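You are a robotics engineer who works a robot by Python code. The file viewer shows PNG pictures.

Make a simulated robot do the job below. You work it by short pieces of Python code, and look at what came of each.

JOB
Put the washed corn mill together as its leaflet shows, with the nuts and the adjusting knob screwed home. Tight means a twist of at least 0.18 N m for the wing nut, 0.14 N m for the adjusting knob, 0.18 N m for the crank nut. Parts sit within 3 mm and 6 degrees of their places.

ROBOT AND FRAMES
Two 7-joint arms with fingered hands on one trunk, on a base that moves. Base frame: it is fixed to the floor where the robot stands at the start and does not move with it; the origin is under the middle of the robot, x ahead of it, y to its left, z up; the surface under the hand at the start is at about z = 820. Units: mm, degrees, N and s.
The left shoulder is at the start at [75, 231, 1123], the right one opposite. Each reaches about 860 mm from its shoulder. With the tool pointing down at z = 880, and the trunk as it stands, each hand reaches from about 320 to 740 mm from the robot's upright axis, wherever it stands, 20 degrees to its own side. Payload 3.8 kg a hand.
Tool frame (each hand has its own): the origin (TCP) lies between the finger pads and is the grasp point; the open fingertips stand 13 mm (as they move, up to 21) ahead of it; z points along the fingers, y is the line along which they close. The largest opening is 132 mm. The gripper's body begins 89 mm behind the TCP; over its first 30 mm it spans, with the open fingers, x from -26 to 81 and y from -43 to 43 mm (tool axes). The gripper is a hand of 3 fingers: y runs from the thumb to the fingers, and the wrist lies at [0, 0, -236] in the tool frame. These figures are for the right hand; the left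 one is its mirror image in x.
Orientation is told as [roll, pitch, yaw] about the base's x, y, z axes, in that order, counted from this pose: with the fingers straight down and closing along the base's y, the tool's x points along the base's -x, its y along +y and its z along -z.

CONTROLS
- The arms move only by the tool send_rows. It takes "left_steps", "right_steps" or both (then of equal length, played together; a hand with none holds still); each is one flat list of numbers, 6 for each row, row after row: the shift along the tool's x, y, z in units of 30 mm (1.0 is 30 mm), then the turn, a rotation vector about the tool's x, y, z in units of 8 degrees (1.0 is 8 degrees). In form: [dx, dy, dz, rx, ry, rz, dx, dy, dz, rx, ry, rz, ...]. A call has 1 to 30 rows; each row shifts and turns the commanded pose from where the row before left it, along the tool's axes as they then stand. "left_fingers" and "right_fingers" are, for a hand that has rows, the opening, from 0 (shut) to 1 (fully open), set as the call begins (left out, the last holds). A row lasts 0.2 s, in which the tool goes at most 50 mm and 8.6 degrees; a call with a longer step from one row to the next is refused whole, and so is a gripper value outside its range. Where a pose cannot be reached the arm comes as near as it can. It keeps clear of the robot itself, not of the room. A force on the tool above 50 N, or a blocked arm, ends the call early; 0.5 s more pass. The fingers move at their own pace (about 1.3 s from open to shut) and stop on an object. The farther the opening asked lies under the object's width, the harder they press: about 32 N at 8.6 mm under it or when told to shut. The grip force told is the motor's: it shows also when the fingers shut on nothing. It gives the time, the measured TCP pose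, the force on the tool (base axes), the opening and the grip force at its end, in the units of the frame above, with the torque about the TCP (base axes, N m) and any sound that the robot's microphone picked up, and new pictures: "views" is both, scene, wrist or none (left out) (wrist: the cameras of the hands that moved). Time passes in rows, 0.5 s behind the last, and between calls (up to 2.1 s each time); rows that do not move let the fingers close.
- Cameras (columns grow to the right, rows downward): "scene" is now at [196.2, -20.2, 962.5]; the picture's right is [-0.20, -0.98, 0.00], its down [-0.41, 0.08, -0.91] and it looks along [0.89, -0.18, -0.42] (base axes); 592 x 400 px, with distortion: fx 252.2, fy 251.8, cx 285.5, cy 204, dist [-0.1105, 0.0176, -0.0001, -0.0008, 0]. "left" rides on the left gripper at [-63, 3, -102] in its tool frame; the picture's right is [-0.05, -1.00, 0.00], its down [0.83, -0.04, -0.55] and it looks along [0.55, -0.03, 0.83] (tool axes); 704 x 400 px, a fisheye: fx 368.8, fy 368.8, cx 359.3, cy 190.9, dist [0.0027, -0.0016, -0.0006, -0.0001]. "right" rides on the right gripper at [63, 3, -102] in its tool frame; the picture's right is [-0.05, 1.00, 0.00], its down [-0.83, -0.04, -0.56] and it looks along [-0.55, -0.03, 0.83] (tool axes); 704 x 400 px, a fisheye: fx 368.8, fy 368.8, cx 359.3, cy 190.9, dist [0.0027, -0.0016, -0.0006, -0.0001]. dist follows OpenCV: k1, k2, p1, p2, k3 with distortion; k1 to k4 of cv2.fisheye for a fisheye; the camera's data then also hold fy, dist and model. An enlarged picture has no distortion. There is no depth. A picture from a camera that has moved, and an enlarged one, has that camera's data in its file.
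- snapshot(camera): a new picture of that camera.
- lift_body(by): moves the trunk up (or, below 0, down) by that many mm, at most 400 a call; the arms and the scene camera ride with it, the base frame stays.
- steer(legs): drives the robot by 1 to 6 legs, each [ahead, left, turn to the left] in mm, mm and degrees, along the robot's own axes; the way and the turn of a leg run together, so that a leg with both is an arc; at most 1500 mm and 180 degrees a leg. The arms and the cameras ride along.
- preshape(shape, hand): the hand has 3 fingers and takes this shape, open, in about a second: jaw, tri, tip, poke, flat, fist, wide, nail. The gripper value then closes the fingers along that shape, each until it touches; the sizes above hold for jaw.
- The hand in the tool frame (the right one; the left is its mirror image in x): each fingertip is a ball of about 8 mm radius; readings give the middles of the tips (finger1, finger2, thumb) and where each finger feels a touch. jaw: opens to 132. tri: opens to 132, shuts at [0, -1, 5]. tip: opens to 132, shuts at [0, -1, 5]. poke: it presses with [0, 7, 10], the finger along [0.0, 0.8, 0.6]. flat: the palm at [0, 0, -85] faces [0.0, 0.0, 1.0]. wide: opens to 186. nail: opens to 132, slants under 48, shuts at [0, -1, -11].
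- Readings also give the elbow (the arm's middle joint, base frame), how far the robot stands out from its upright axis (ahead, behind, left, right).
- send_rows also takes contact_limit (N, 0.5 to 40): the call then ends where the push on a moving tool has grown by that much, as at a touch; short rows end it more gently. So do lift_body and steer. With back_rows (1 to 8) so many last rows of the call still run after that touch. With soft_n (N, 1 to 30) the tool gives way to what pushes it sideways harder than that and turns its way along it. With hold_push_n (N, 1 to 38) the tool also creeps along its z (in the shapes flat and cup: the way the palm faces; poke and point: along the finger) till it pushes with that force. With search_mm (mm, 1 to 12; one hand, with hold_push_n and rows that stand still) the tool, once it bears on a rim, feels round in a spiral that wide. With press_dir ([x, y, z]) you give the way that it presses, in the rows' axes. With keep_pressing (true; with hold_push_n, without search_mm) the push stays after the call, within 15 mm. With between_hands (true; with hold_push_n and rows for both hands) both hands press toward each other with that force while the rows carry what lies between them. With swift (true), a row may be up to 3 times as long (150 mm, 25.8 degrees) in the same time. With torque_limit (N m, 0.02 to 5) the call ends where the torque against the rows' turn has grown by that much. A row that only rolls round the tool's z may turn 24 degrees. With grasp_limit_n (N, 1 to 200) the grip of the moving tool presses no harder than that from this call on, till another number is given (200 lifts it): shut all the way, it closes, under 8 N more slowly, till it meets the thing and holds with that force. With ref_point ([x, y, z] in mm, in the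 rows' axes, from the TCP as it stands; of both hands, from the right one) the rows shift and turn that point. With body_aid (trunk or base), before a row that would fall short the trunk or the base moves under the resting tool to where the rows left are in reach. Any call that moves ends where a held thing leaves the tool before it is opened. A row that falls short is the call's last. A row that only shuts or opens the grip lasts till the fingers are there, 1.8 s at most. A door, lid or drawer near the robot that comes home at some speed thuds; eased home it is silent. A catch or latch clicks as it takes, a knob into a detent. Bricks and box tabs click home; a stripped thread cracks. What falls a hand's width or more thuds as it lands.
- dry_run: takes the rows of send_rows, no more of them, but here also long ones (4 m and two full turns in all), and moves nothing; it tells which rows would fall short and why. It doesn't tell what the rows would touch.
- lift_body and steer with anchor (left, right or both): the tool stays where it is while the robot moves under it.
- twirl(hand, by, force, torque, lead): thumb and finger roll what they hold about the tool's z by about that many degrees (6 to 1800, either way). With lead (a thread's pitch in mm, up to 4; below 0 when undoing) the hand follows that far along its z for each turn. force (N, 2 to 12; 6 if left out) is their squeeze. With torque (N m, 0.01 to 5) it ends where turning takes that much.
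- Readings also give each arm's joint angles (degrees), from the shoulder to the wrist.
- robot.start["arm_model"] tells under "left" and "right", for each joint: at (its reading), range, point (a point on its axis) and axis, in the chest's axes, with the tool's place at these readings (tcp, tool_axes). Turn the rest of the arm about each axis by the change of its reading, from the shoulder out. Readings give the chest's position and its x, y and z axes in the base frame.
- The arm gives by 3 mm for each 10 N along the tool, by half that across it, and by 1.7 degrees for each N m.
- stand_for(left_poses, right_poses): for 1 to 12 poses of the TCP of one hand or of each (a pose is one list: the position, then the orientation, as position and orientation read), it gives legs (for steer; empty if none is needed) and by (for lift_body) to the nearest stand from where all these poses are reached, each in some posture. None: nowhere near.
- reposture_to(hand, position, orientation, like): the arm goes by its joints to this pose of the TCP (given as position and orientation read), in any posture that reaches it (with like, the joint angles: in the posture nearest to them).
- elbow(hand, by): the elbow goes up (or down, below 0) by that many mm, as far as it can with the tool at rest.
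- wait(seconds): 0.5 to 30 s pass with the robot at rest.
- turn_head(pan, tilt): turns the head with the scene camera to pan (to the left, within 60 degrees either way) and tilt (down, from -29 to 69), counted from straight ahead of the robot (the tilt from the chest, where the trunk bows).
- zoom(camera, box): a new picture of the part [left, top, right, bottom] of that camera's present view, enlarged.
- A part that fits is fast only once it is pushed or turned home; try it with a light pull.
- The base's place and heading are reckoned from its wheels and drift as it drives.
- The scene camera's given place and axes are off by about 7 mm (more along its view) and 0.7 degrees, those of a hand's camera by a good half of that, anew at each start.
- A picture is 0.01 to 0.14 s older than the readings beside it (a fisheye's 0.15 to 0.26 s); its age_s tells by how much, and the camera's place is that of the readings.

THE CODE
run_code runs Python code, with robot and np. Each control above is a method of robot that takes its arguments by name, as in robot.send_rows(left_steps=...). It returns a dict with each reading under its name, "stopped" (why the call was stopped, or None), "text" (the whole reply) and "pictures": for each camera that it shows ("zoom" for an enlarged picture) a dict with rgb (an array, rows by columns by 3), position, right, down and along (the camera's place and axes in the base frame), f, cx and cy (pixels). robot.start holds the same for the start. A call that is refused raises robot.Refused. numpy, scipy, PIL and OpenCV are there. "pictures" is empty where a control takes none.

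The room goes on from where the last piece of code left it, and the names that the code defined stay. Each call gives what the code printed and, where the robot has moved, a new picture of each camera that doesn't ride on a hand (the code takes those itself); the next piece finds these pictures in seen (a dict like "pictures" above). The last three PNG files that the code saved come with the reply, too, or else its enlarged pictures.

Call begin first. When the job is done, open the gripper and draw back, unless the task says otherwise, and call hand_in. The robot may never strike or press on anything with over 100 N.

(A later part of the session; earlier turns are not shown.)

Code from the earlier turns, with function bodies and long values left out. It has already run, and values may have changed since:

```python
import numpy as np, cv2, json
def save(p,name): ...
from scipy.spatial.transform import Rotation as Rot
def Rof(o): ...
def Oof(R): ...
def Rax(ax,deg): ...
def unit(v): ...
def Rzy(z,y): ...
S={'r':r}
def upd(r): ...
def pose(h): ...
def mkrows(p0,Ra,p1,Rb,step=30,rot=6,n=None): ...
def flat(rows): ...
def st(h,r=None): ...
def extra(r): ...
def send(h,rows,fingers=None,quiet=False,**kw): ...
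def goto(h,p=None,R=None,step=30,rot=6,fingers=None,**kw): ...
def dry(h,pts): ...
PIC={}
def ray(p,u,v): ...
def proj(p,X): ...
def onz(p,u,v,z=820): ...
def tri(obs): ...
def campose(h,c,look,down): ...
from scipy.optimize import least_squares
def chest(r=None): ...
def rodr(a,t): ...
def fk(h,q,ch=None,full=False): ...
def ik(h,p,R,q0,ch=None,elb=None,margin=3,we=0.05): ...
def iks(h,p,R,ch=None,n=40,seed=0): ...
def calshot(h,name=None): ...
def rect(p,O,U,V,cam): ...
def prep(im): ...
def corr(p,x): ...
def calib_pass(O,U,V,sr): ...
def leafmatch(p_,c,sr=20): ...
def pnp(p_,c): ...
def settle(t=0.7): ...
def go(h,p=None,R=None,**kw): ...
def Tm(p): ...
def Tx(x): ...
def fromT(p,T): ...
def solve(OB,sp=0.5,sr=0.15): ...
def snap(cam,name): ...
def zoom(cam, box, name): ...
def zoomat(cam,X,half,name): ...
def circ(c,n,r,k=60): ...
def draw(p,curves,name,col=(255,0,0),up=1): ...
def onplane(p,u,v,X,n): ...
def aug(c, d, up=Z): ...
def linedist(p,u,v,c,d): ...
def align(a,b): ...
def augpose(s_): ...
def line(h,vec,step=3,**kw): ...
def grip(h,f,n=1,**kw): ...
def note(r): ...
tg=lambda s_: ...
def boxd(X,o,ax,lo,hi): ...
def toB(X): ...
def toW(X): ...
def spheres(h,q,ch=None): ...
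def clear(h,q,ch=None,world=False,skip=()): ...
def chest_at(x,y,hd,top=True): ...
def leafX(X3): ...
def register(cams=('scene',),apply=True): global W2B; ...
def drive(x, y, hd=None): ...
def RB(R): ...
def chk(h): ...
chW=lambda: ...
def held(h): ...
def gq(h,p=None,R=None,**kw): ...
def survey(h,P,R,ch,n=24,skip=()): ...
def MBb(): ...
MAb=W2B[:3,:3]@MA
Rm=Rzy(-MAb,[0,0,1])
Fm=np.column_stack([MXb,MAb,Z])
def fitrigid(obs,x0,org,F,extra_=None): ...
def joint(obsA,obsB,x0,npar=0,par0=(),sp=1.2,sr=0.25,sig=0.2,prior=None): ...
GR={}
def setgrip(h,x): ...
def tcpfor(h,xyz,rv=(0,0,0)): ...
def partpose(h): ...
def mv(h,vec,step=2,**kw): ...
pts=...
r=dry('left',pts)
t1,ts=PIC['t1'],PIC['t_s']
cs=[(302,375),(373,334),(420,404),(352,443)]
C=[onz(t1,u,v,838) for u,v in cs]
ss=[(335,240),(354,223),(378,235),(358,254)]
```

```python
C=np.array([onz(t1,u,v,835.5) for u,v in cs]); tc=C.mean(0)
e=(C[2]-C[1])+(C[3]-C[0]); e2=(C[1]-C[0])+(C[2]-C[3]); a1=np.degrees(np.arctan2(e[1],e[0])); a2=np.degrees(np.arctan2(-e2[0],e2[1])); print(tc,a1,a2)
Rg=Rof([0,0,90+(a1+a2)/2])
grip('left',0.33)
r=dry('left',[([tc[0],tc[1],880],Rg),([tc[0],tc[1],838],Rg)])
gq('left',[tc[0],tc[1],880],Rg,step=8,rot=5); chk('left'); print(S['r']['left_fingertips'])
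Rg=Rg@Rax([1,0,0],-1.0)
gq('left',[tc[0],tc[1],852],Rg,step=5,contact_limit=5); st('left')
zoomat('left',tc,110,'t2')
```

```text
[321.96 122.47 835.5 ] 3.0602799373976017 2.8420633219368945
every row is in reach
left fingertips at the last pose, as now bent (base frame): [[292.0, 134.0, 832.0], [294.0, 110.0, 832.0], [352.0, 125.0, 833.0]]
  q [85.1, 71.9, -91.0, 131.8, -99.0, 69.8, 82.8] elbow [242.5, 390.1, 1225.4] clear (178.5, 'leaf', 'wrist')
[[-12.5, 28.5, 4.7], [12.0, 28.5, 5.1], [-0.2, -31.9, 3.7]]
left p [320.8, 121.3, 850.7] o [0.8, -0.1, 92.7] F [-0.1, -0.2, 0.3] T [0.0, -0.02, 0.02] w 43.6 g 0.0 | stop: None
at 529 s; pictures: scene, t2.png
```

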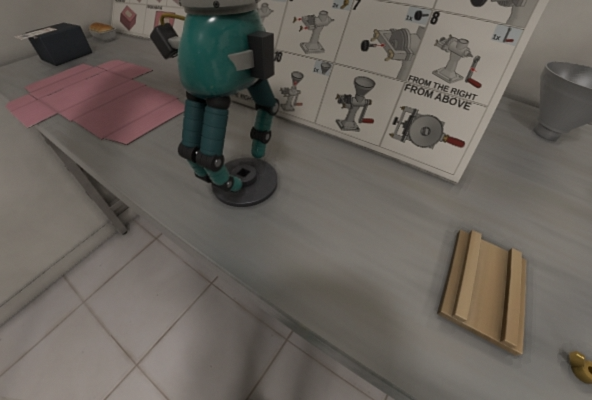

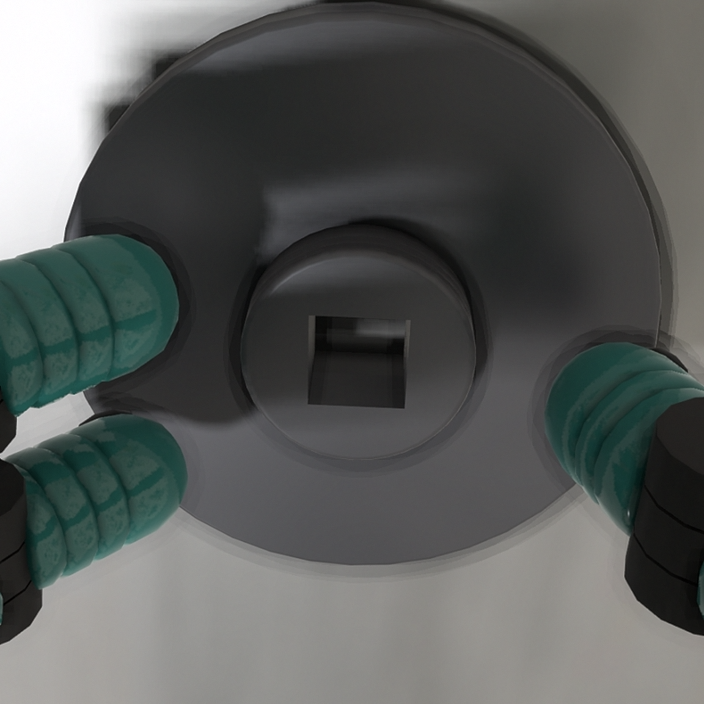

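```python
t2=PIC['t2']; cs2=[(308,316),(411,320),(406,408),(307,404)]
C2=np.array([onz(t2,u,v,835.5) for u,v in cs2]); print(C2,C2.mean(0), tri([(t2,358,363),(t1,362,389),(ts,356,238)]))
tc=tri([(t2,358,363),(t1,362,389),(ts,356,238)])[0]
P,R=pose('left'); gq('left',[tc[0],tc[1],848],R,step=2,contact_limit=4); st('left')
r=upd(robot.send_rows(left_steps=[0.]*6*10,hold_push_n=4)); st('left'); print(r.get('left_touch'))
r=grip('left',0.0,n=8,grasp_limit_n=20,hold_push_n=7); r=settle(); st('left'); note(r); print(r['left_fingertips'])
zoomat('left',tc,110,'t3')
```

```text
[[315.59 128.84 835.5 ]
 [328.24 129.6  835.5 ]
 [329.01 117.17 835.5 ]
 [316.24 116.44 835.5 ]] [322.27 123.01 835.5 ] (array([322.36, 122.18, 834.15]), [0.14, 0.1, 0.15])
left p [323.8, 122.9, 848.5] o [0.8, -0.1, 92.7] F [0.4, -0.2, 0.3] T [0.02, -0.05, 0.03] w 43.6 g 0.1 | stop: None
left p [324.1, 122.9, 840.2] o [0.5, -0.1, 92.7] F [-1.4, 0.8, 4.7] T [0.0, -0.19, 0.01] w 44.1 g 0.0 | stop: None
[None, None, [1.3, -34.1, 14.5]]
   >> left_touch: [[-8.5, 16.3, 5.4], [8.8, 16.6, 5.3], [1.7, -11.8, 4.8]]
left p [325.6, 123.6, 840.5] o [0.5, -0.1, 92.8] F [1.3, 0.2, 7.6] T [-0.02, -0.04, 0.03] w 21.8 g 19.9 | stop: None
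   >> left_touch: [[-8.8, 15.3, 6.4], [9.3, 16.8, 4.2], [1.7, -12.0, 5.8]]
[[-12.0, 20.1, 4.7], [11.9, 20.0, 4.6], [-0.5, -15.5, 4.0]]
at 536 s; pictures: scene, t3.png
```

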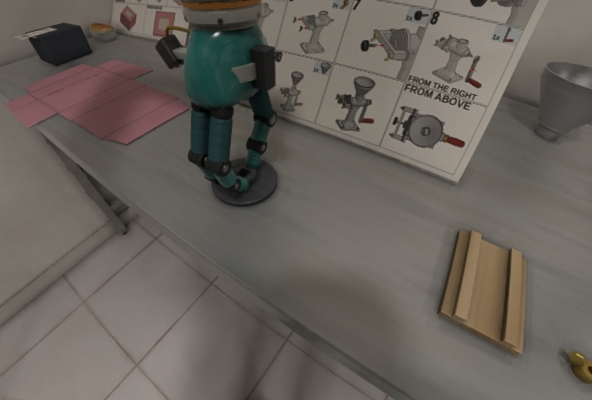

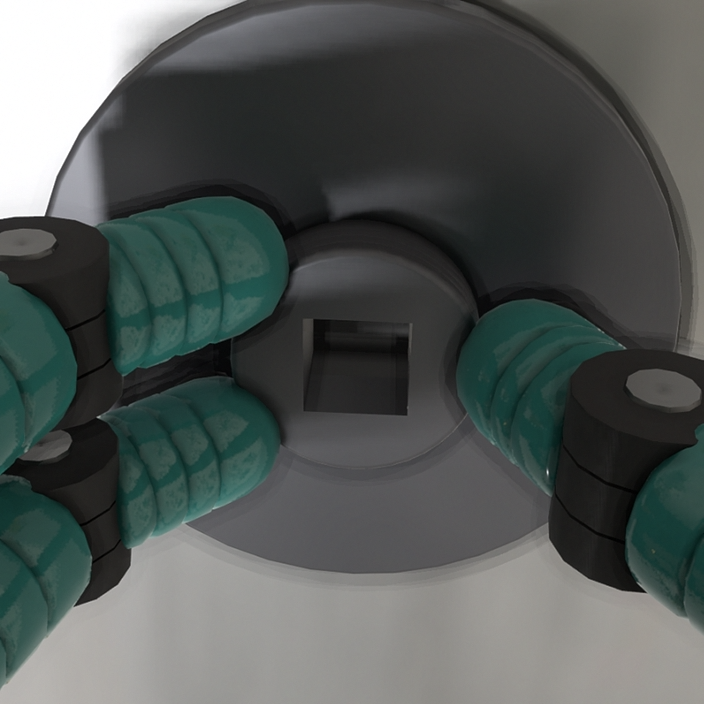

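```python
GR.pop('left',None)
mv('left',[0,0,20],step=2)
for i in range(2): settle(2); held('left')
zoom('left',[250,50,470,270],'t3'); zoomat('scene',pose('left')[0],45,'t_s')
```

```text
left done F [-0.6, 0.3, -2.1] -> [0.11, -0.38, -2.53] T [-0.04, -0.02, 0.0] w 17.6 g 20.1 part [323.9, 122.2, 858.4]
   held [324.0, 122.3, 858.3] [-0.04, 0.2, -2.47] 17.6 19.8 [[-7.4, 14.6, 12.9], [6.2, 16.3, 13.4], [0.6, -11.4, 12.1]]
   held [324.0, 122.3, 858.3] [0.03, -0.08, -2.39] 17.6 20.2 [[-7.5, 14.2, 12.9], [7.6, 15.9, 13.5], [0.9, -11.4, 12.5]]
at 543 s; pictures: scene, t3.png, t_s.png
```

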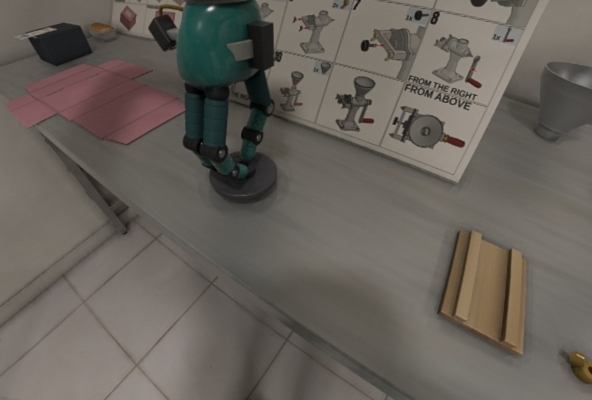

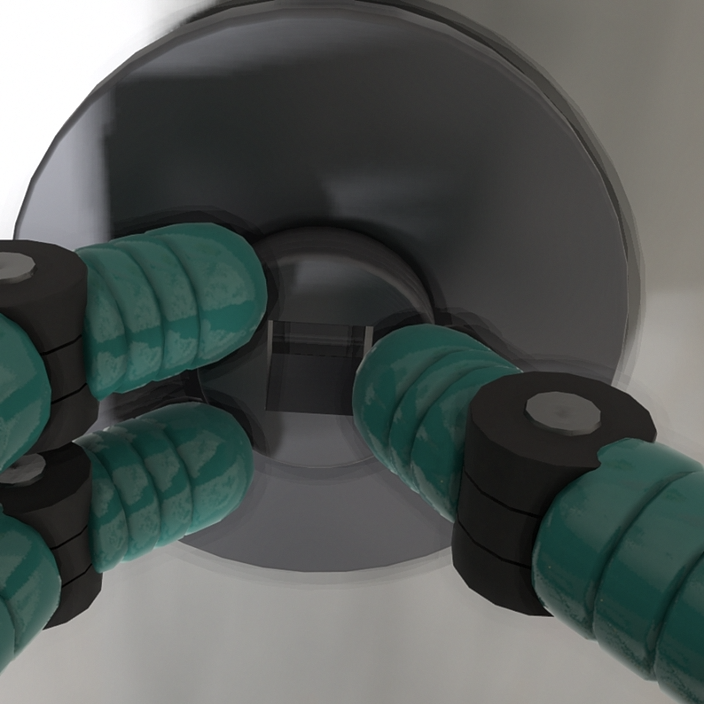

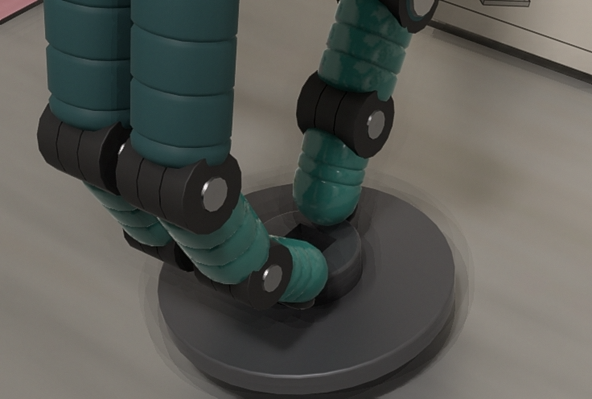

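```python
pts=[([370,80,900],Rof([0,0,135])),([400,30,920],Rof([0,0,178])),([405,-20,950],Rax([1,0,0],-45)@Rof([0,0,180])),([420,-100,985],Rm),(MBb()+MAb*150,Rm),(MBb()+MAb*85,Rm)]
r=dry('left',pts)
if 'every row' in r['text']:
    for p_,R_ in pts:
        r=gq('left',p_,R_,step=8,rot=3); held('left')
        if r['stopped'] or S['r']['left_gripper_width']<12: break
chk('left')
upd(robot.turn_head(pan=-25,tilt=20)); settle()
zoomat('right',MBb()+MAb*45,100,'f_r'); zoomat('scene',MBb()+MAb*45,50,'f_s'); zoom('left',[230,30,490,290],'f_l')
```

```text
every row is in reach
left fingertips at the last pose, as now bent (base frame): [[476.0, -215.0, 1005.0], [500.0, -216.0, 1007.0], [488.0, -214.0, 978.0]]
   held [370.9, 81.4, 899.1] [-0.31, 0.07, -2.82] 17.6 19.8 [[-7.1, 13.5, 12.5], [7.4, 16.0, 13.1], [0.5, -12.7, 12.2]]
   held [400.7, 30.3, 919.7] [0.06, 0.32, -2.74] 17.6 20.5 [[-7.4, 14.7, 12.4], [7.6, 16.8, 12.6], [0.7, -12.6, 11.6]]
   held [403.3, -20.0, 951.1] [-0.26, -0.04, -2.52] 17.1 20.0 [[-6.3, 14.1, 12.4], [7.6, 15.5, 13.4], [1.2, -13.0, 13.6]]
   held [421.4, -100.1, 983.7] [-0.12, 0.3, -2.55] 17.0 20.7 [[-7.3, 14.3, 13.2], [6.7, 15.9, 13.2], [1.2, -12.8, 13.0]]
   held [486.9, -147.4, 991.6] [0.15, 0.0, -2.18] 17.0 19.5 [[-7.6, 15.2, 13.1], [7.2, 16.1, 12.9], [2.3, -12.6, 13.5]]
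   held [488.9, -212.2, 990.3] [-0.44, 0.3, -2.47] 17.0 20.0 [[-6.9, 14.3, 13.0], [6.7, 15.8, 13.0], [2.1, -12.8, 12.8]]
  q [55.0, 26.3, -47.7, 76.1, -40.6, 42.6, 92.8] elbow [275.1, 229.5, 999.0] clear (19.7, 'leaf', 'fore')
at 568 s; pictures: scene, f_r.png, f_s.png, f_l.png
```

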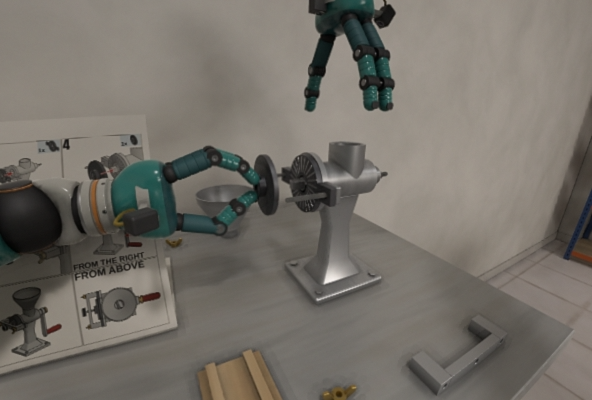

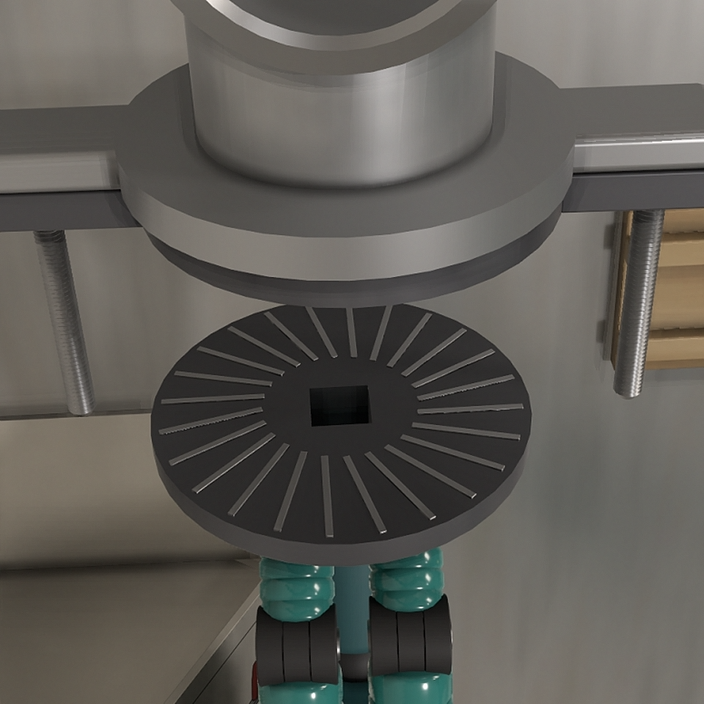

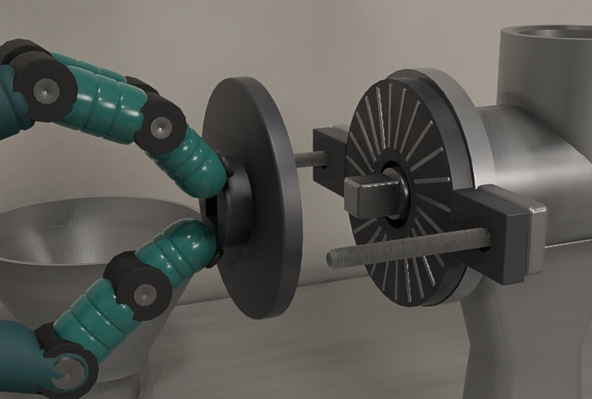

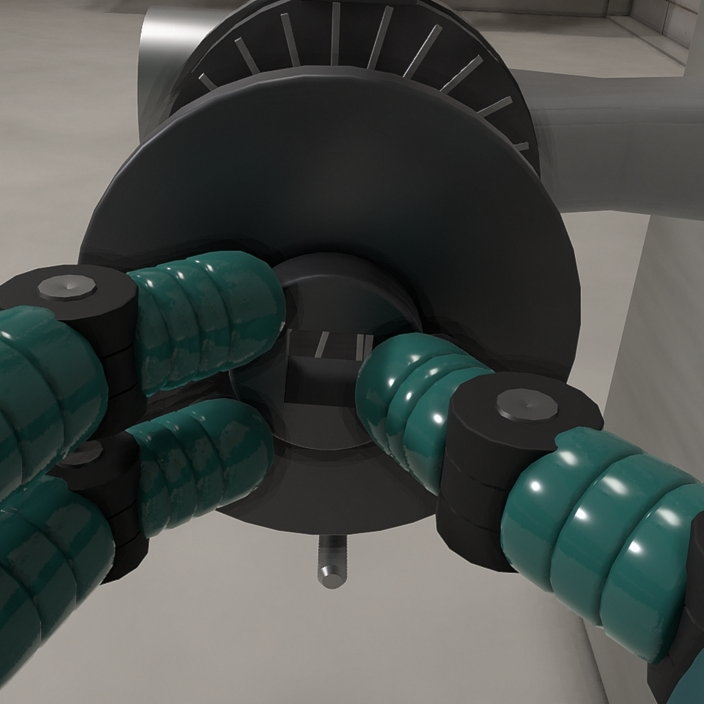

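```python
def joint(obsA,obsB,x0,npar=0,par0=(),sp=1.2,sr=0.25,sig=0.2,prior=None,verbose=True):
    pics=[]
    for o in obsA+obsB:
        if not any(o[0] is p for p in pics): pics.append(o[0])
    org=MBb(); th=np.linspace(0,2*np.pi,73)
    def f(x):
        Rr=Rot.from_rotvec(np.radians(x[3:6])).as_matrix(); par=x[6:6+npar]; cam=x[6+npar:].reshape(-1,6); out=[]
        pc=[corr(p,c) for p,c in zip(pics,cam)]
        for k,(p,L,u,v) in enumerate(obsA+obsB):
            L=L(par) if callable(L) else L
            o,d=ray(pc[[p is q for q in pics].index(True)],u,v)
            o=Fm.T@(o-org); d=Fm.T@d
            if k>=len(obsA): o=Rr.T@(o-x[:3]); d=Rr.T@d
            if isinstance(L[0],str):
                if L[0]=='c':   # circle about local y: ('c',y,r[,cx,cz])
                    cx,cz=(L[3],L[4]) if len(L)>3 else (0,0); t=th
                    for it in range(3):
                        X=np.column_stack([cx+L[2]*np.cos(t),np.full(len(t),L[1]),cz+L[2]*np.sin(t)]); e=np.cross(X-o,d); i=(e**2).sum(1).argmin(); dt=t[1]-t[0]; t0=t[i]; t=np.linspace(t0-dt,t0+dt,41)
                    n=unit(np.cross(d,[-np.sin(t0),0,np.cos(t0)])); out.append([(X[i]-o)@n/sig,0,0])
                elif L[0]=='s': # silhouette of a cylinder along local y: ('s',r[,cx,cz])
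                    cx,cz=(L[2],L[3]) if len(L)>2 else (0,0); n=unit(np.cross(d,[0,1,0])); out.append([(abs((o-[cx,0,cz])@n)-L[1])/sig,0,0])
                elif L[0]=='l': # line: ('l',point,dir)
                    n=unit(np.cross(d,L[2])); out.append([((o-np.array(L[1]))@n)/sig,0,0])
            else: out.append(np.cross(np.array(L,float)-o,d)/sig)
        ex=[(cam/np.array([sp]*3+[sr]*3)).ravel(),x[3:6]/60]
        if prior is not None: ex.append(np.atleast_1d(prior(x)))
        return np.concatenate([np.ravel(out)]+ex)
    s=least_squares(f,np.r_[x0,par0,np.zeros(6*len(pics))],loss='soft_l1',f_scale=2,diff_step=None,x_scale=1.0,max_nfev=60,jac=lambda x:np.column_stack([(f(x+1e-3*e)-f(x-1e-3*e))/2e-3 for e in np.eye(len(x))]))
    n=len(obsA+obsB); sd=np.sqrt(np.diag(np.linalg.pinv(s.jac.T@s.jac)))
    print('pose',s.x[:6],'sd',sd[:6],'par',s.x[6:6+npar])
    if verbose: print('res',np.linalg.norm(s.fun[:3*n].reshape(-1,3),axis=1)*sig); print('cams',s.x[6+npar:].reshape(-1,6))
    return s.x[:6]
fr,fs,fl=PIC['f_r'],PIC['f_s'],PIC['f_l']
oa=[(fr,[58,60,0],81,411),(fr,[-58,60,0],627,394),(fs,[-58,60,0],331,259),(fl,[58,60,0],330,578),(fs,('s',3,58,0),310,152.5),(fs,('s',3,58,0),310,167),(fs,('s',3,-58,0),470,230),(fs,('s',3,-58,0),470,249),
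    (fr,('s',3,58,0),36,240),(fr,('s',3,58,0),65,240),(fr,('s',3,-58,0),635,220),(fr,('s',3,-58,0),664,220),
    (fs,lambda t:[-6,t[4],6],357,185),(fs,lambda t:[-6,t[4],-6],358,220),(fs,lambda t:[6,t[4],6],345,178)]
h=lambda t:t[3]
ob=[(fr,lambda t:[t[3],0,-t[3]],310,389),(fr,lambda t:[-t[3],0,-t[3]],368,386),(fr,lambda t:[-t[3],0,t[3]],371,423),(fr,lambda t:[t[3],0,t[3]],311,426)]
ob+=[(fr,lambda t:('c',0,t[0]),u,v) for u,v in[(151.5,425),(531.5,420),(340,543),(250,316),(440,314)]]
ob+=[(fs,lambda t:('c',t[1],t[0]),u,v) for u,v in[(203,150),(231,77.5),(259,319),(283,225)]]+[(fs,lambda t:('c',0,t[0]),302,210)]
ob+=[(fl,lambda t:('c',t[1],t[0]),u,v) for u,v in[(81,258),(581,295),(345,534)]]
ob+=[(fl,lambda t:[-t[3],t[2],t[3]],290,332),(fl,lambda t:[-t[3],t[2],-t[3]],373,334),(fl,lambda t:[t[3],t[2],t[3]],284,403)]
xb=joint(oa,ob,[0,58,0,0,0,0],5,[38,6.5,15,6.2,26])
```

```text
pose [ 2.85 58.95  2.35  0.01 -1.49 -0.45] sd [0.14 0.21 0.19 0.32 0.63 0.22] par [39.68  6.38 15.63  6.2  25.89]
res [0.26 0.15 0.18 0.17 0.04 0.26 0.03 0.36 0.45 0.13 0.3  0.35 0.5  0.42
 0.81 0.13 0.03 0.12 0.07 0.11 0.11 0.08 0.1  0.33 0.06 0.22 0.1  0.03
 0.16 0.12 0.02 0.05 0.32 0.31 0.2 ]
cams [[-0.49  0.04 -1.17  0.05 -0.04  0.06]
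 [ 0.02  0.45 -0.35  0.24 -0.13 -0.26]
 [-0.51  0.71 -1.38 -0.1   0.1  -0.17]]
at 568 s; pictures: none, as the robot has not moved
```

```python
setgrip('left',xb)
def servo(h,xyz,rv=(0,0,0),tol=0.5,n=3,step=2,**kw):
    for i in range(n):
        r=gq(h,*tcpfor(h,xyz,rv),step=step,rot=1,**kw); pp=partpose(h); 
        if r['stopped'] or np.abs((pp[:3]-xyz)[[0,2]]).max()<tol: break
    print('part',pp,'F',S['r'][h+'_mean force']); return r
servo('left',[0,38,0],contact_limit=4)
servo('left',[0,29,0],contact_limit=4,step=1)
zoomat('right',MBb()+MAb*35,100,'f_r'); zoomat('scene',MBb()+MAb*35,45,'f_s'); zoom('left',[290,90,430,230],'f_l')
```

```text
in tool [ 0.53  2.64 27.  ]
part [ 0.62 39.91 -0.37  0.01 -0.19  0.05] F [-0.07, -0.19, -2.32]
part [-0.41 28.8   1.78 -0.09 -0.09  0.06] F [0.12, -0.1, -2.32]
at 580 s; pictures: scene, f_r.png, f_s.png, f_l.png
```

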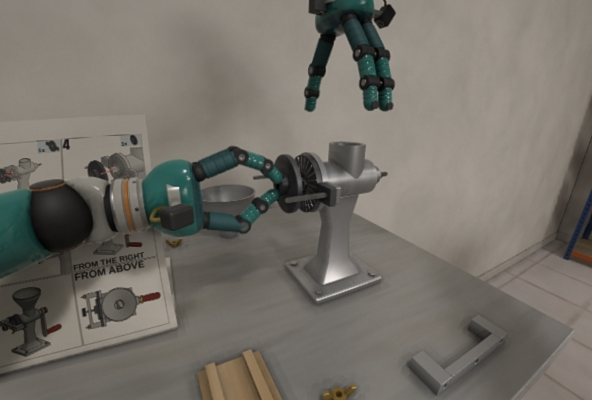

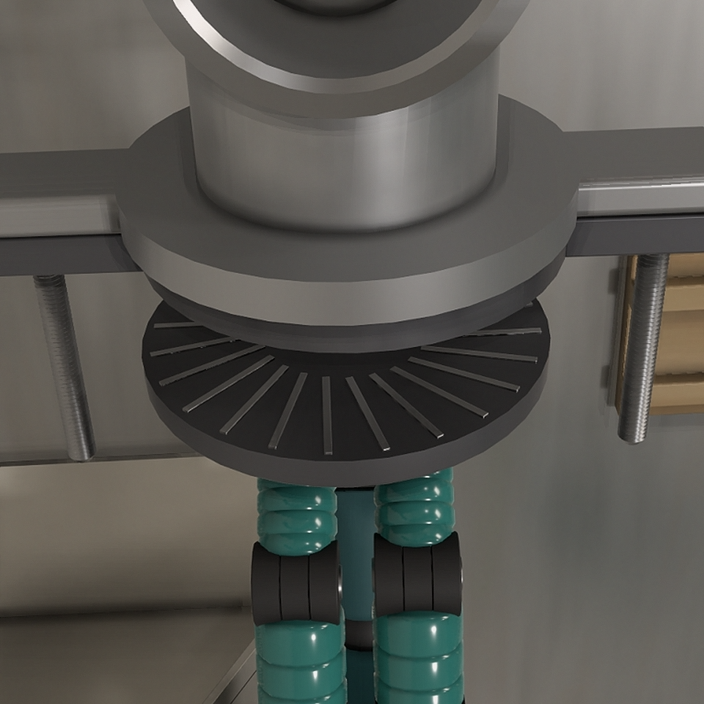

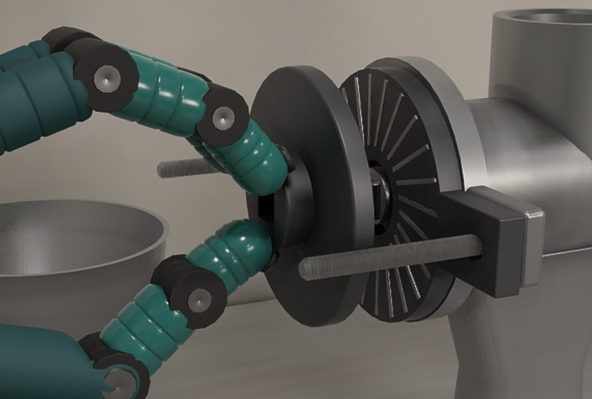

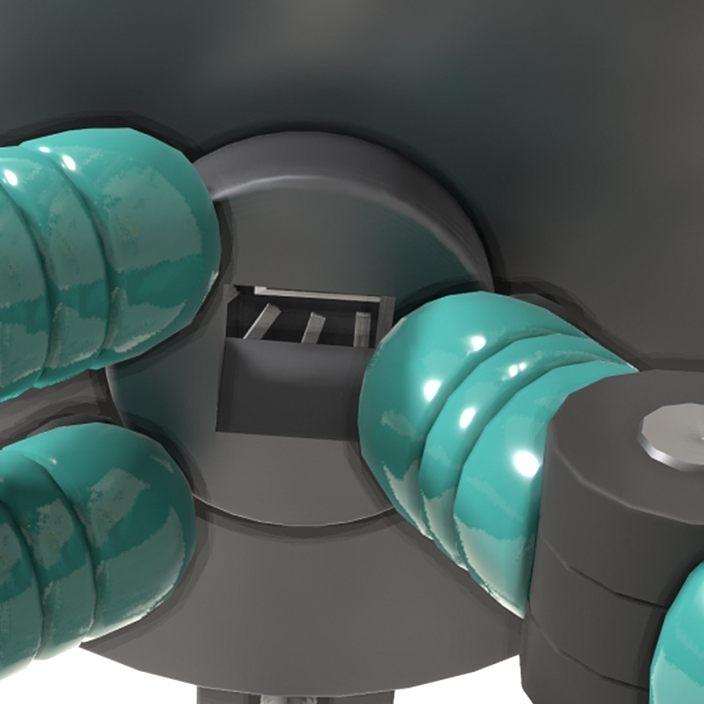

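```python
mv('left',[0.2,0,-1.2],step=0.4)
r=upd(robot.send_rows(left_steps=[0.]*6*10,hold_push_n=7,search_mm=3)); note(r); settle(); print(partpose('left')); held('left')
zoomat('right',MBb()+MAb*25,100,'f_r'); zoomat('scene',MBb()+MAb*25,45,'f_s'); zoom('left',[290,90,430,230],'f_l')
```

```text
left done F [0.2, -0.5, -1.9] -> [-0.15, 0.12, -2.72] T [0.07, 0.0, 0.01] w 17.0 g 20.2 part [ 0.09 28.61  0.18 -0.09 -0.09  0.06]
   >> left_touch: [[-6.7, 14.1, 12.6], [6.9, 15.9, 12.2], [0.8, -12.9, 11.4]]
   >> the left tool went since the first touch: [0.0, 0.0, -0.6]
[-1.73  9.38 -1.52 -0.09 -0.09 -0.14]
   held [483.4, -261.7, 986.4] [-2.33, 7.89, -1.81] 17.1 19.9 [[-6.7, 13.9, 13.2], [6.9, 16.2, 12.0], [0.7, -13.2, 11.3]]
at 601 s; pictures: scene, f_r.png, f_s.png, f_l.png
```

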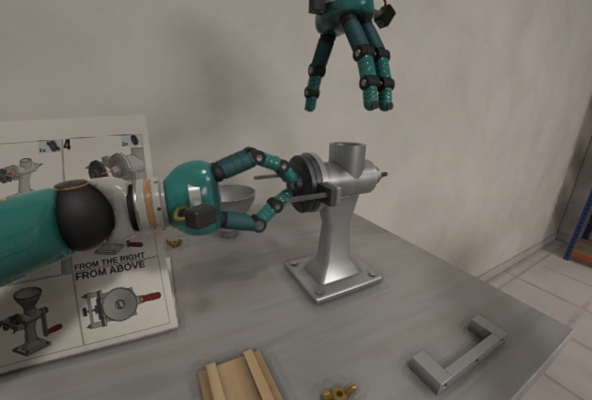

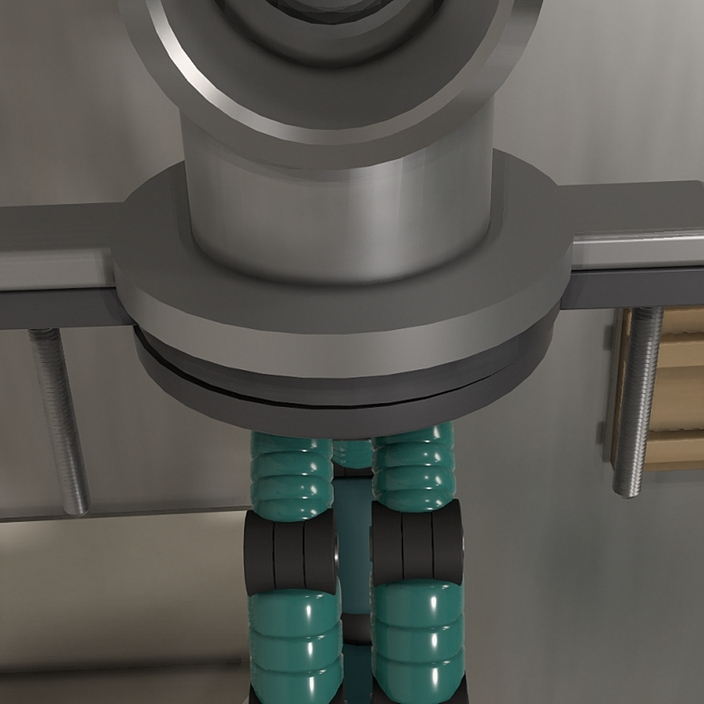

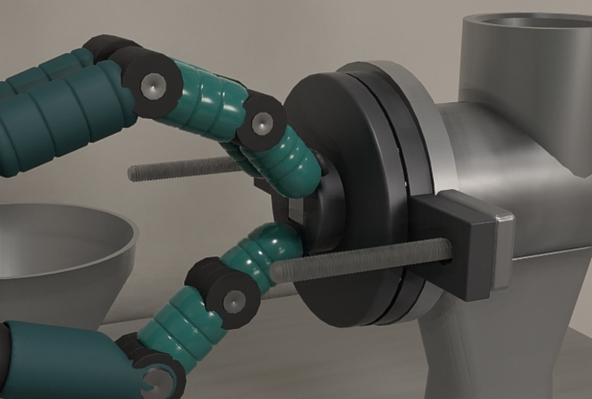

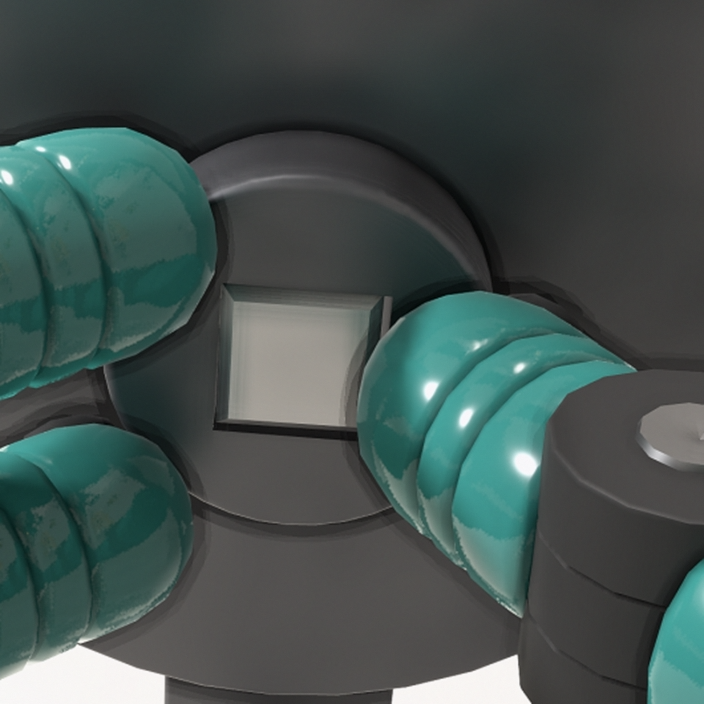

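```python
mv('left',MAb*2+[0.8,0,0.5],step=1)
grip('left',0.35); settle(); GR.pop('left')
mv('left',MAb*60,step=6)
zoomat('scene',MBb()+MAb*15,45,'f_s')
gq('left',[420,-30,1010],Rm,step=12)
pts=[([380,-370,1090],Rof([0,0,45])),([300,-392,950],Rof([0,0,0]))]
r=dry('right',pts)
if 'every row' in r['text']:
    for p_,R_ in pts: gq('right',p_,R_,step=15,rot=5)
    chk('right')
zoomat('right',toB([280,-393,828]),150,'g1')
upd(robot.turn_head(pan=-60,tilt=35)); settle(); zoomat('scene',toB([280,-393,828]),50,'g_s')
```

```text
left done F [-2.8, 4.9, -3.7] -> [-2.8, 4.87, -2.97] T [0.02, 0.03, -0.04] w 17.1 g 19.7 part [-1.63  9.39 -1.27 -0.19 -0.19 -0.14]
   left done F [-0.1, -0.1, -0.6] -> [-0.04, -0.16, 0.13] T [-0.02, -0.03, -0.02] w 46.0 g 0.1 part [484.6, -203.1, 986.6]
every row is in reach
right fingertips at the last pose, as now bent (base frame): [[289.0, -317.0, 944.0], [313.0, -317.0, 944.0], [300.0, -466.0, 946.0]]
  q [71.8, 94.0, -66.8, 136.1, 93.2, -78.4, -30.6] elbow [126.3, -625.9, 1247.6] clear (105.9, 'mill', 'wrist')
at 621 s; pictures: scene, f_s.png, g1.png, g_s.png
```

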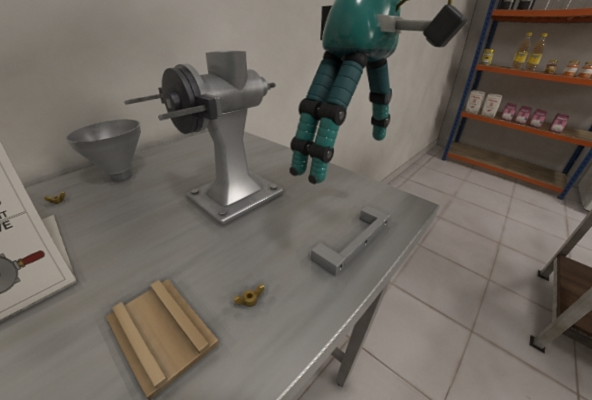

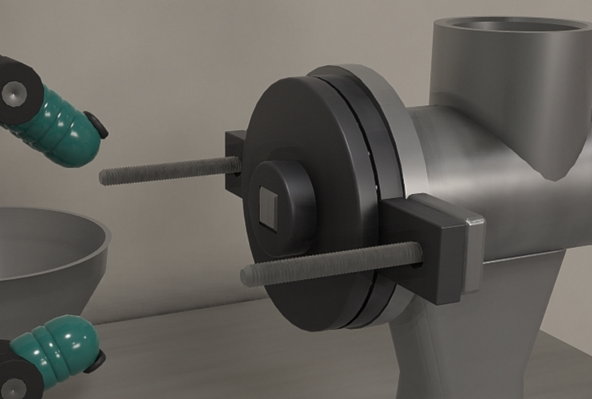

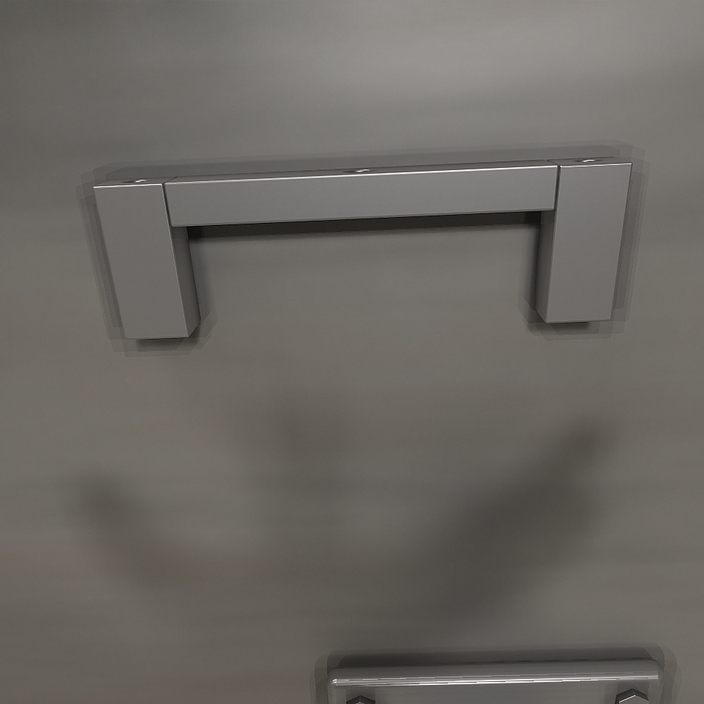

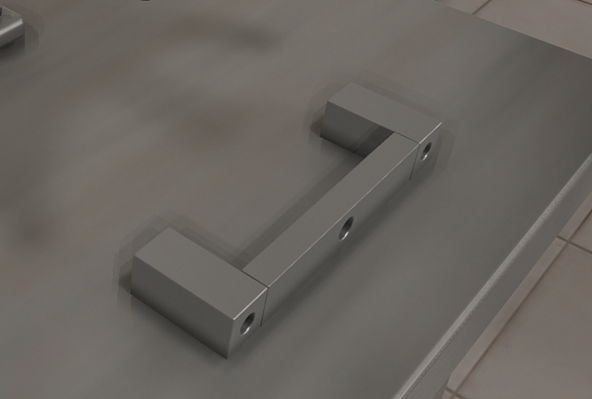

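```python
g1,gs=PIC['g1'],PIC['g_s']
T={}
for n,(a,b) in dict(A=((94,186),(441,122)),B=((631,164),(233,319)),C=((610,320),(133,255)),D=((124,338),(353,83)),E=((547,322),(170,227)),F=((554,209),(243,270)),G=((171,226),(393,132)),Hh=((188,337),(328,101))).items():
    T[n]=tri([(g1,*a),(gs,*b)]); print(n,T[n], onz(g1,*a,836))
print('bottom',onz(gs,227,358,820),onz(gs,132,294,820), 'holes',[onplane(gs,u,v,T['B'][0],[1,0,0]) for u,v in[(247,323),(347,228),(427,152)]])
```

```text
A (array([ 258.74, -459.03,  837.67]), [0.94, 0.94]) [ 259.77 -459.31  836.  ]
B (array([ 260.59, -326.32,  837.42]), [1.03, 1.03]) [ 261.7  -325.55  836.  ]
C (array([ 297.89, -326.56,  837.36]), [0.94, 0.94]) [ 299.19 -325.81  836.  ]
D (array([ 295.75, -460.46,  837.06]), [1.4, 1.4]) [ 297.41 -460.51  836.  ]
E (array([ 297.05, -343.92,  838.24]), [1.23, 1.23]) [ 298.87 -343.02  836.  ]
F (array([ 269.42, -344.39,  837.91]), [1.17, 1.17]) [ 270.8  -343.61  836.  ]
G (array([ 268.85, -441.7 ,  837.23]), [0.84, 0.84]) [ 269.81 -441.78  836.  ]
Hh (array([ 296.41, -442.55,  837.27]), [1.28, 1.28]) [ 298.02 -442.58  836.  ]
bottom [ 259.47 -326.83  820.  ] [ 296.26 -326.98  820.  ] holes [array([ 260.59, -338.01,  825.42]), array([ 260.59, -400.1 ,  822.67]), array([ 260.59, -462.76,  819.89])]
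at 621 s; pictures: none, as the robot has not moved
```

```python
bc=np.array([277.0,-392.9,0]); Rg=Rof([0,0,-0.8])
upd(robot.preshape(shape='wide',hand='right')); grip('right',0.8); settle(); print(S['r']['right_gripper_width'],S['r']['right_fingertips'])
Rg=Rg@Rax([1,0,0],-0.6)
r=dry('right',[(bc+[0,0,834],Rg)])
gq('right',bc+[0,0,870],Rg,step=10,contact_limit=5); gq('right',bc+[0,0,848],Rg,step=4,contact_limit=4); st('right')
snap('right','b0')
```

```text
148.6 [[11.7, 82.4, -0.3], [-11.9, 83.1, 0.3], [-0.2, -82.9, -1.3]]
every row is in reach
right fingertips at the last pose, as now bent (base frame): [[266.0, -311.0, 834.0], [290.0, -310.0, 834.0], [276.0, -476.0, 833.0]]
right p [277.1, -393.3, 847.0] o [0.4, 0.2, -0.7] F [-0.6, -0.4, 0.8] T [0.0, -0.01, -0.01] w 148.6 g 0.0 | stop: None
at 631 s; pictures: scene, b0.png
```

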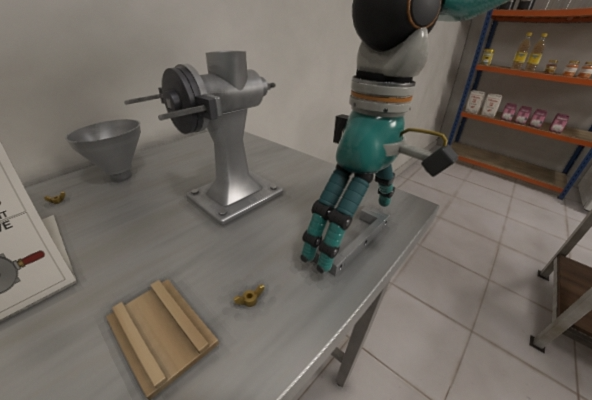

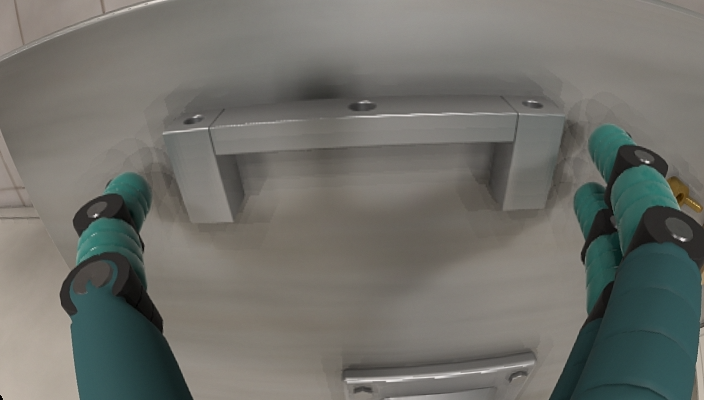

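```python
gq('right',bc+[0.5,0,834],Rg,step=2,contact_limit=4); st('right')
r=grip('right',0.0,grasp_limit_n=20); r=settle(); st('right'); print(r['right_fingertips'])
mv('right',[0,0,25],step=3); settle(1.5); held('right'); snap('right','b0')
```

```text
right p [277.8, -393.3, 833.2] o [0.8, -0.1, -0.8] F [0.7, 0.5, -0.4] T [-0.03, -0.02, 0.0] w 148.6 g 0.0 | stop: None
   >> right_touch: [[11.6, 67.1, -2.9], [-11.7, 67.0, -2.4], [0.2, -66.8, -4.8]]
right p [277.3, -393.9, 833.6] o [0.7, -0.2, -0.7] F [0.0, -0.9, 2.4] T [-0.08, -0.01, 0.02] w 130.4 g 20.0 | stop: None
[[12.3, 73.7, 4.8], [-11.9, 72.8, 4.8], [-0.2, -73.9, 3.7]]
   right done F [0.2, -0.1, -1.1] -> [0.21, 0.1, -1.5] T [0.0, -0.04, -0.03] w 130.1 g 19.6 part [278.5, -394.1, 859.0]
   held [278.5, -394.0, 859.0] [0.07, -0.08, -1.76] 130.1 20.7 [[11.3, 67.2, -2.5], [-12.4, 67.0, -3.3], [0.8, -67.1, -4.5]]
at 640 s; pictures: scene, b0.png
```

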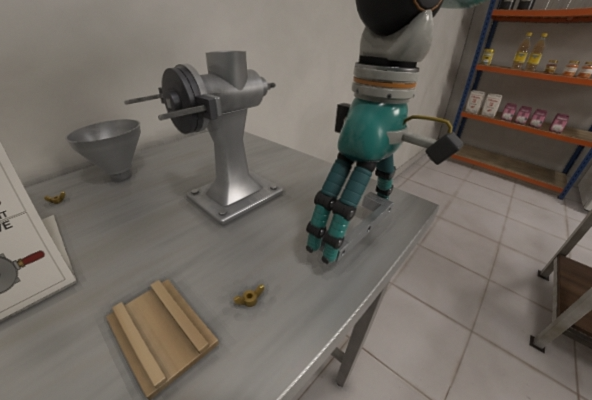

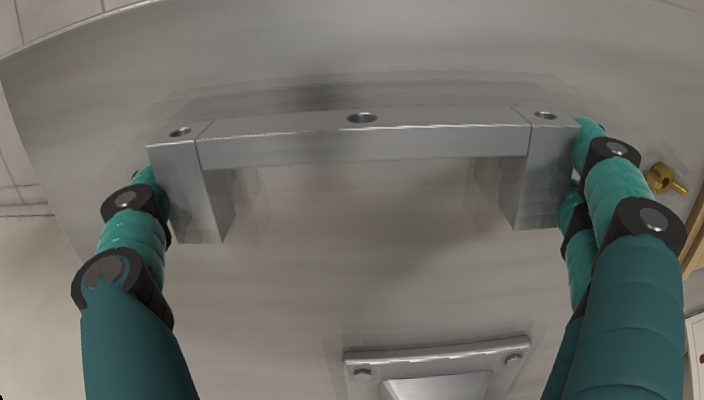

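```python
gq('left',[440,20,995],Rm,step=12); grip('left',1.0)
Rbr=RB(Rof([0,0,-90.85]))@Rax([1,0,0],-0.6)
pts=[([290,-370,1000],Rof([0,0,-10])),([320,-220,1000],Rof([0,0,-50])),([410,-170,1000],Rbr),(MBb()+MAb*115+[0,0,5],Rbr),(MBb()+MAb*95+[0,0,5],Rbr)]
r=dry('right',pts)
if 'every row' in r['text']:
    for p_,R_ in pts:
        r=gq('right',p_,R_,step=12,rot=4,**({'contact_limit':6} if p_[0]>450 else {}))
        if r['stopped']: break
held('right'); chk('right')
upd(robot.turn_head(pan=-25,tilt=20)); settle()
zoomat('right',MBb()+MAb*75,225,'f_r'); zoomat('scene',MBb()+MAb*70,55,'f_s'); zoomat('left',MBb()+MAb*90,110,'f_l')
```

```text
>> right_touch: [[11.3, 66.6, -1.6], [-11.9, 67.4, -3.0], [-0.5, -67.8, -3.8]]
every row is in reach
right fingertips at the last pose, as now bent (base frame): [[561.0, -193.0, 991.0], [559.0, -217.0, 991.0], [413.0, -202.0, 990.0]]
   held [487.1, -204.0, 996.3] [0.39, 0.04, -1.66] 129.9 19.7 [[11.0, 67.1, -0.3], [-12.6, 67.8, -1.7], [0.2, -67.7, -3.4]]
  q [93.9, 48.1, -73.1, 90.8, 94.7, -89.9, 63.1] elbow [316.3, -448.6, 1227.0] clear (90.7, 'mill', 'wrist')
at 662 s; pictures: scene, f_r.png, f_s.png, f_l.png
```

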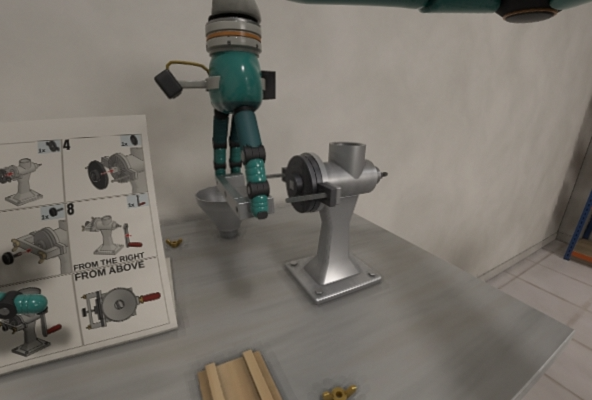

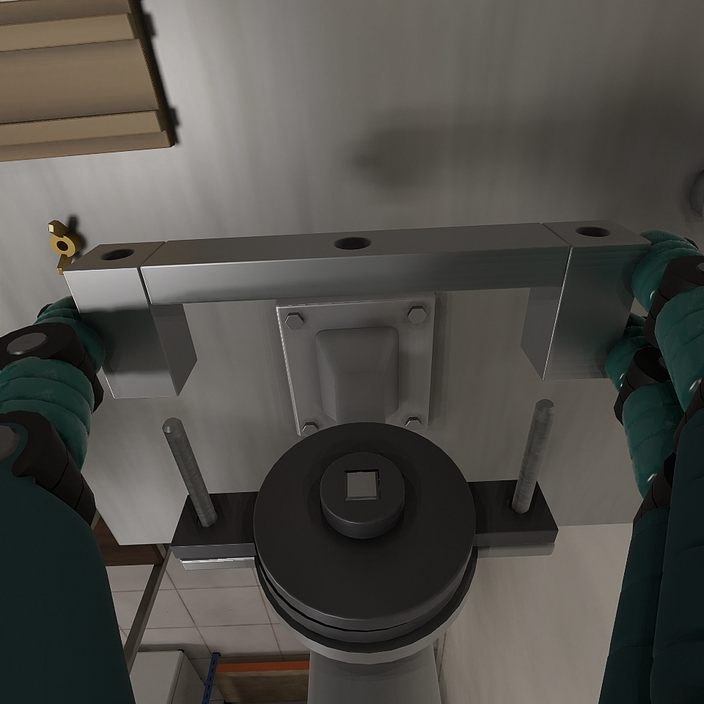

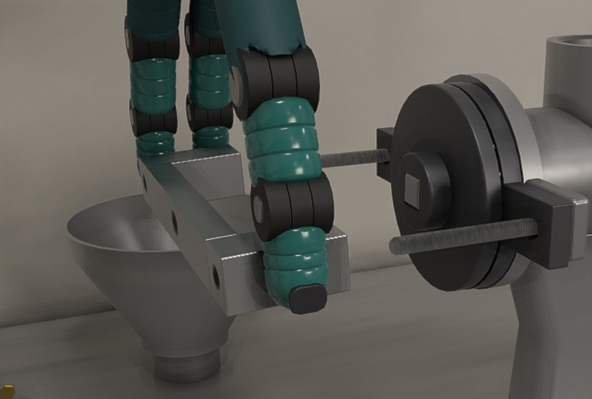

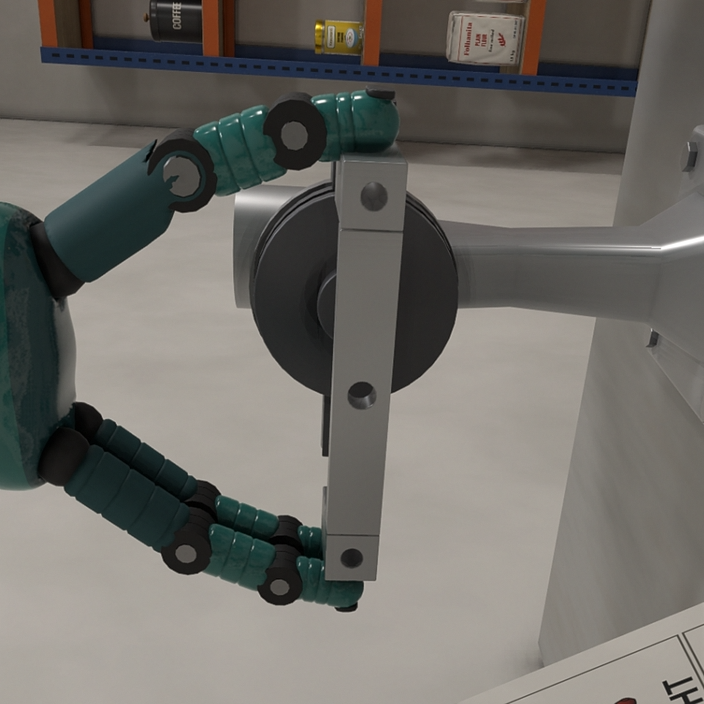

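```python
fr,fs,fl=PIC['f_r'],PIC['f_s'],PIC['f_l']
oa=[(fr,[-58,60,0],171,424),(fr,[58,60,0],546,404),(fr,[0,25.9,0],362.5,484),(fr,('s',3,-58,0),200,518),(fr,('s',3,-58,0),216,516),(fr,('s',3,58,0),513,505),(fr,('s',3,58,0),530,507),
    (fs,[-58,60,0],394,245),(fs,[0,25.9,0],412,192),(fs,('s',3,58,0),350,151.5),(fs,('s',3,58,0),350,165.5),(fs,('s',3,-58,0),520,219.5),(fs,('s',3,-58,0),520,237.5),
    (fl,('c',15,39.7,0,-0.3),254,295),(fl,('c',15,39.7,0,-0.3),458,298),(fl,('c',15,39.7,0,-0.3),410,384),(fl,('c',15,39.7,0,-0.3),300,381)]
Lq=lambda x,y,z:(lambda t:[x,y*t[0],z*t[1]])
ob=[(fr,Lq(-58,1,0),117.5,254.5),(fr,Lq(0,1,0),352.5,243.5),(fr,Lq(58,1,0),593,232),(fr,Lq(-67,1,1),64,272),(fr,Lq(67,1,1),651,244),(fr,Lq(-67,0,1),113,398),(fr,Lq(-49,0,1),178,395),(fr,Lq(49,0,1),543,379),(fr,Lq(67,0,1),611,377),(fr,Lq(-49,0,-1),197,362),(fr,Lq(49,0,-1),522,344),
    (fs,Lq(-58,1,0),216,277),(fs,Lq(0,1,0),174.5,222),(fs,Lq(58,1,0),144.5,183),(fs,Lq(-67,1,1),222,258),(fs,Lq(-67,1,-1),227,315),(fs,Lq(-67,0,1),346,235),(fs,Lq(-67,0,-1),351,289),
    (fl,Lq(-58,1,0),374,196),(fl,Lq(0,1,0),362,394),(fl,Lq(58,1,0),352,557)]
xb=joint(oa,ob,[0,75,0,0,0,0],2,[37.5,8.8])
```

```text
pose [ 1.12 77.75  0.22 -3.32 -0.08 -0.49] sd [0.15 0.2  0.18 0.25 0.11 0.12] par [37.    8.47]
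res [0.26 0.32 0.28 0.31 0.39 0.35 0.01 0.45 0.75 0.11 0.13 0.11 0.07 0.18
 0.   0.4  0.13 0.41 0.21 0.07 0.46 0.52 0.07 0.24 0.04 0.25 0.53 0.56
 0.1  0.09 0.22 0.39 0.2  0.19 0.2  0.1  0.15 0.1 ]
cams [[-0.96 -0.08 -0.64  0.17 -0.14  0.17]
 [-1.09  0.62  1.93  0.28  0.01 -0.02]
 [ 0.01  0.32 -0.38  0.22 -0.19 -0.1 ]]
at 662 s; pictures: none, as the robot has not moved
```

```python
setgrip('right',xb)
servo('right',[0,70,0],contact_limit=4,n=1)
servo('right',[0,63.5,0],contact_limit=4,step=1,n=1)
zoomat('right',MBb()+MAb*65,215,'f_r'); zoomat('scene',MBb()+MAb*65,45,'f_s'); zoomat('left',MBb()+MAb*80,100,'f_l')
```

```text
in tool [-16.45   0.73   5.51]
part [-0.36 71.01 -1.6   0.28  0.12  0.02] F [0.05, 0.1, -1.81]
part [-0.25 63.51 -0.4   0.28  0.12  0.02] F [0.29, 0.0, -2.01]
at 667 s; pictures: scene, f_r.png, f_s.png, f_l.png
```

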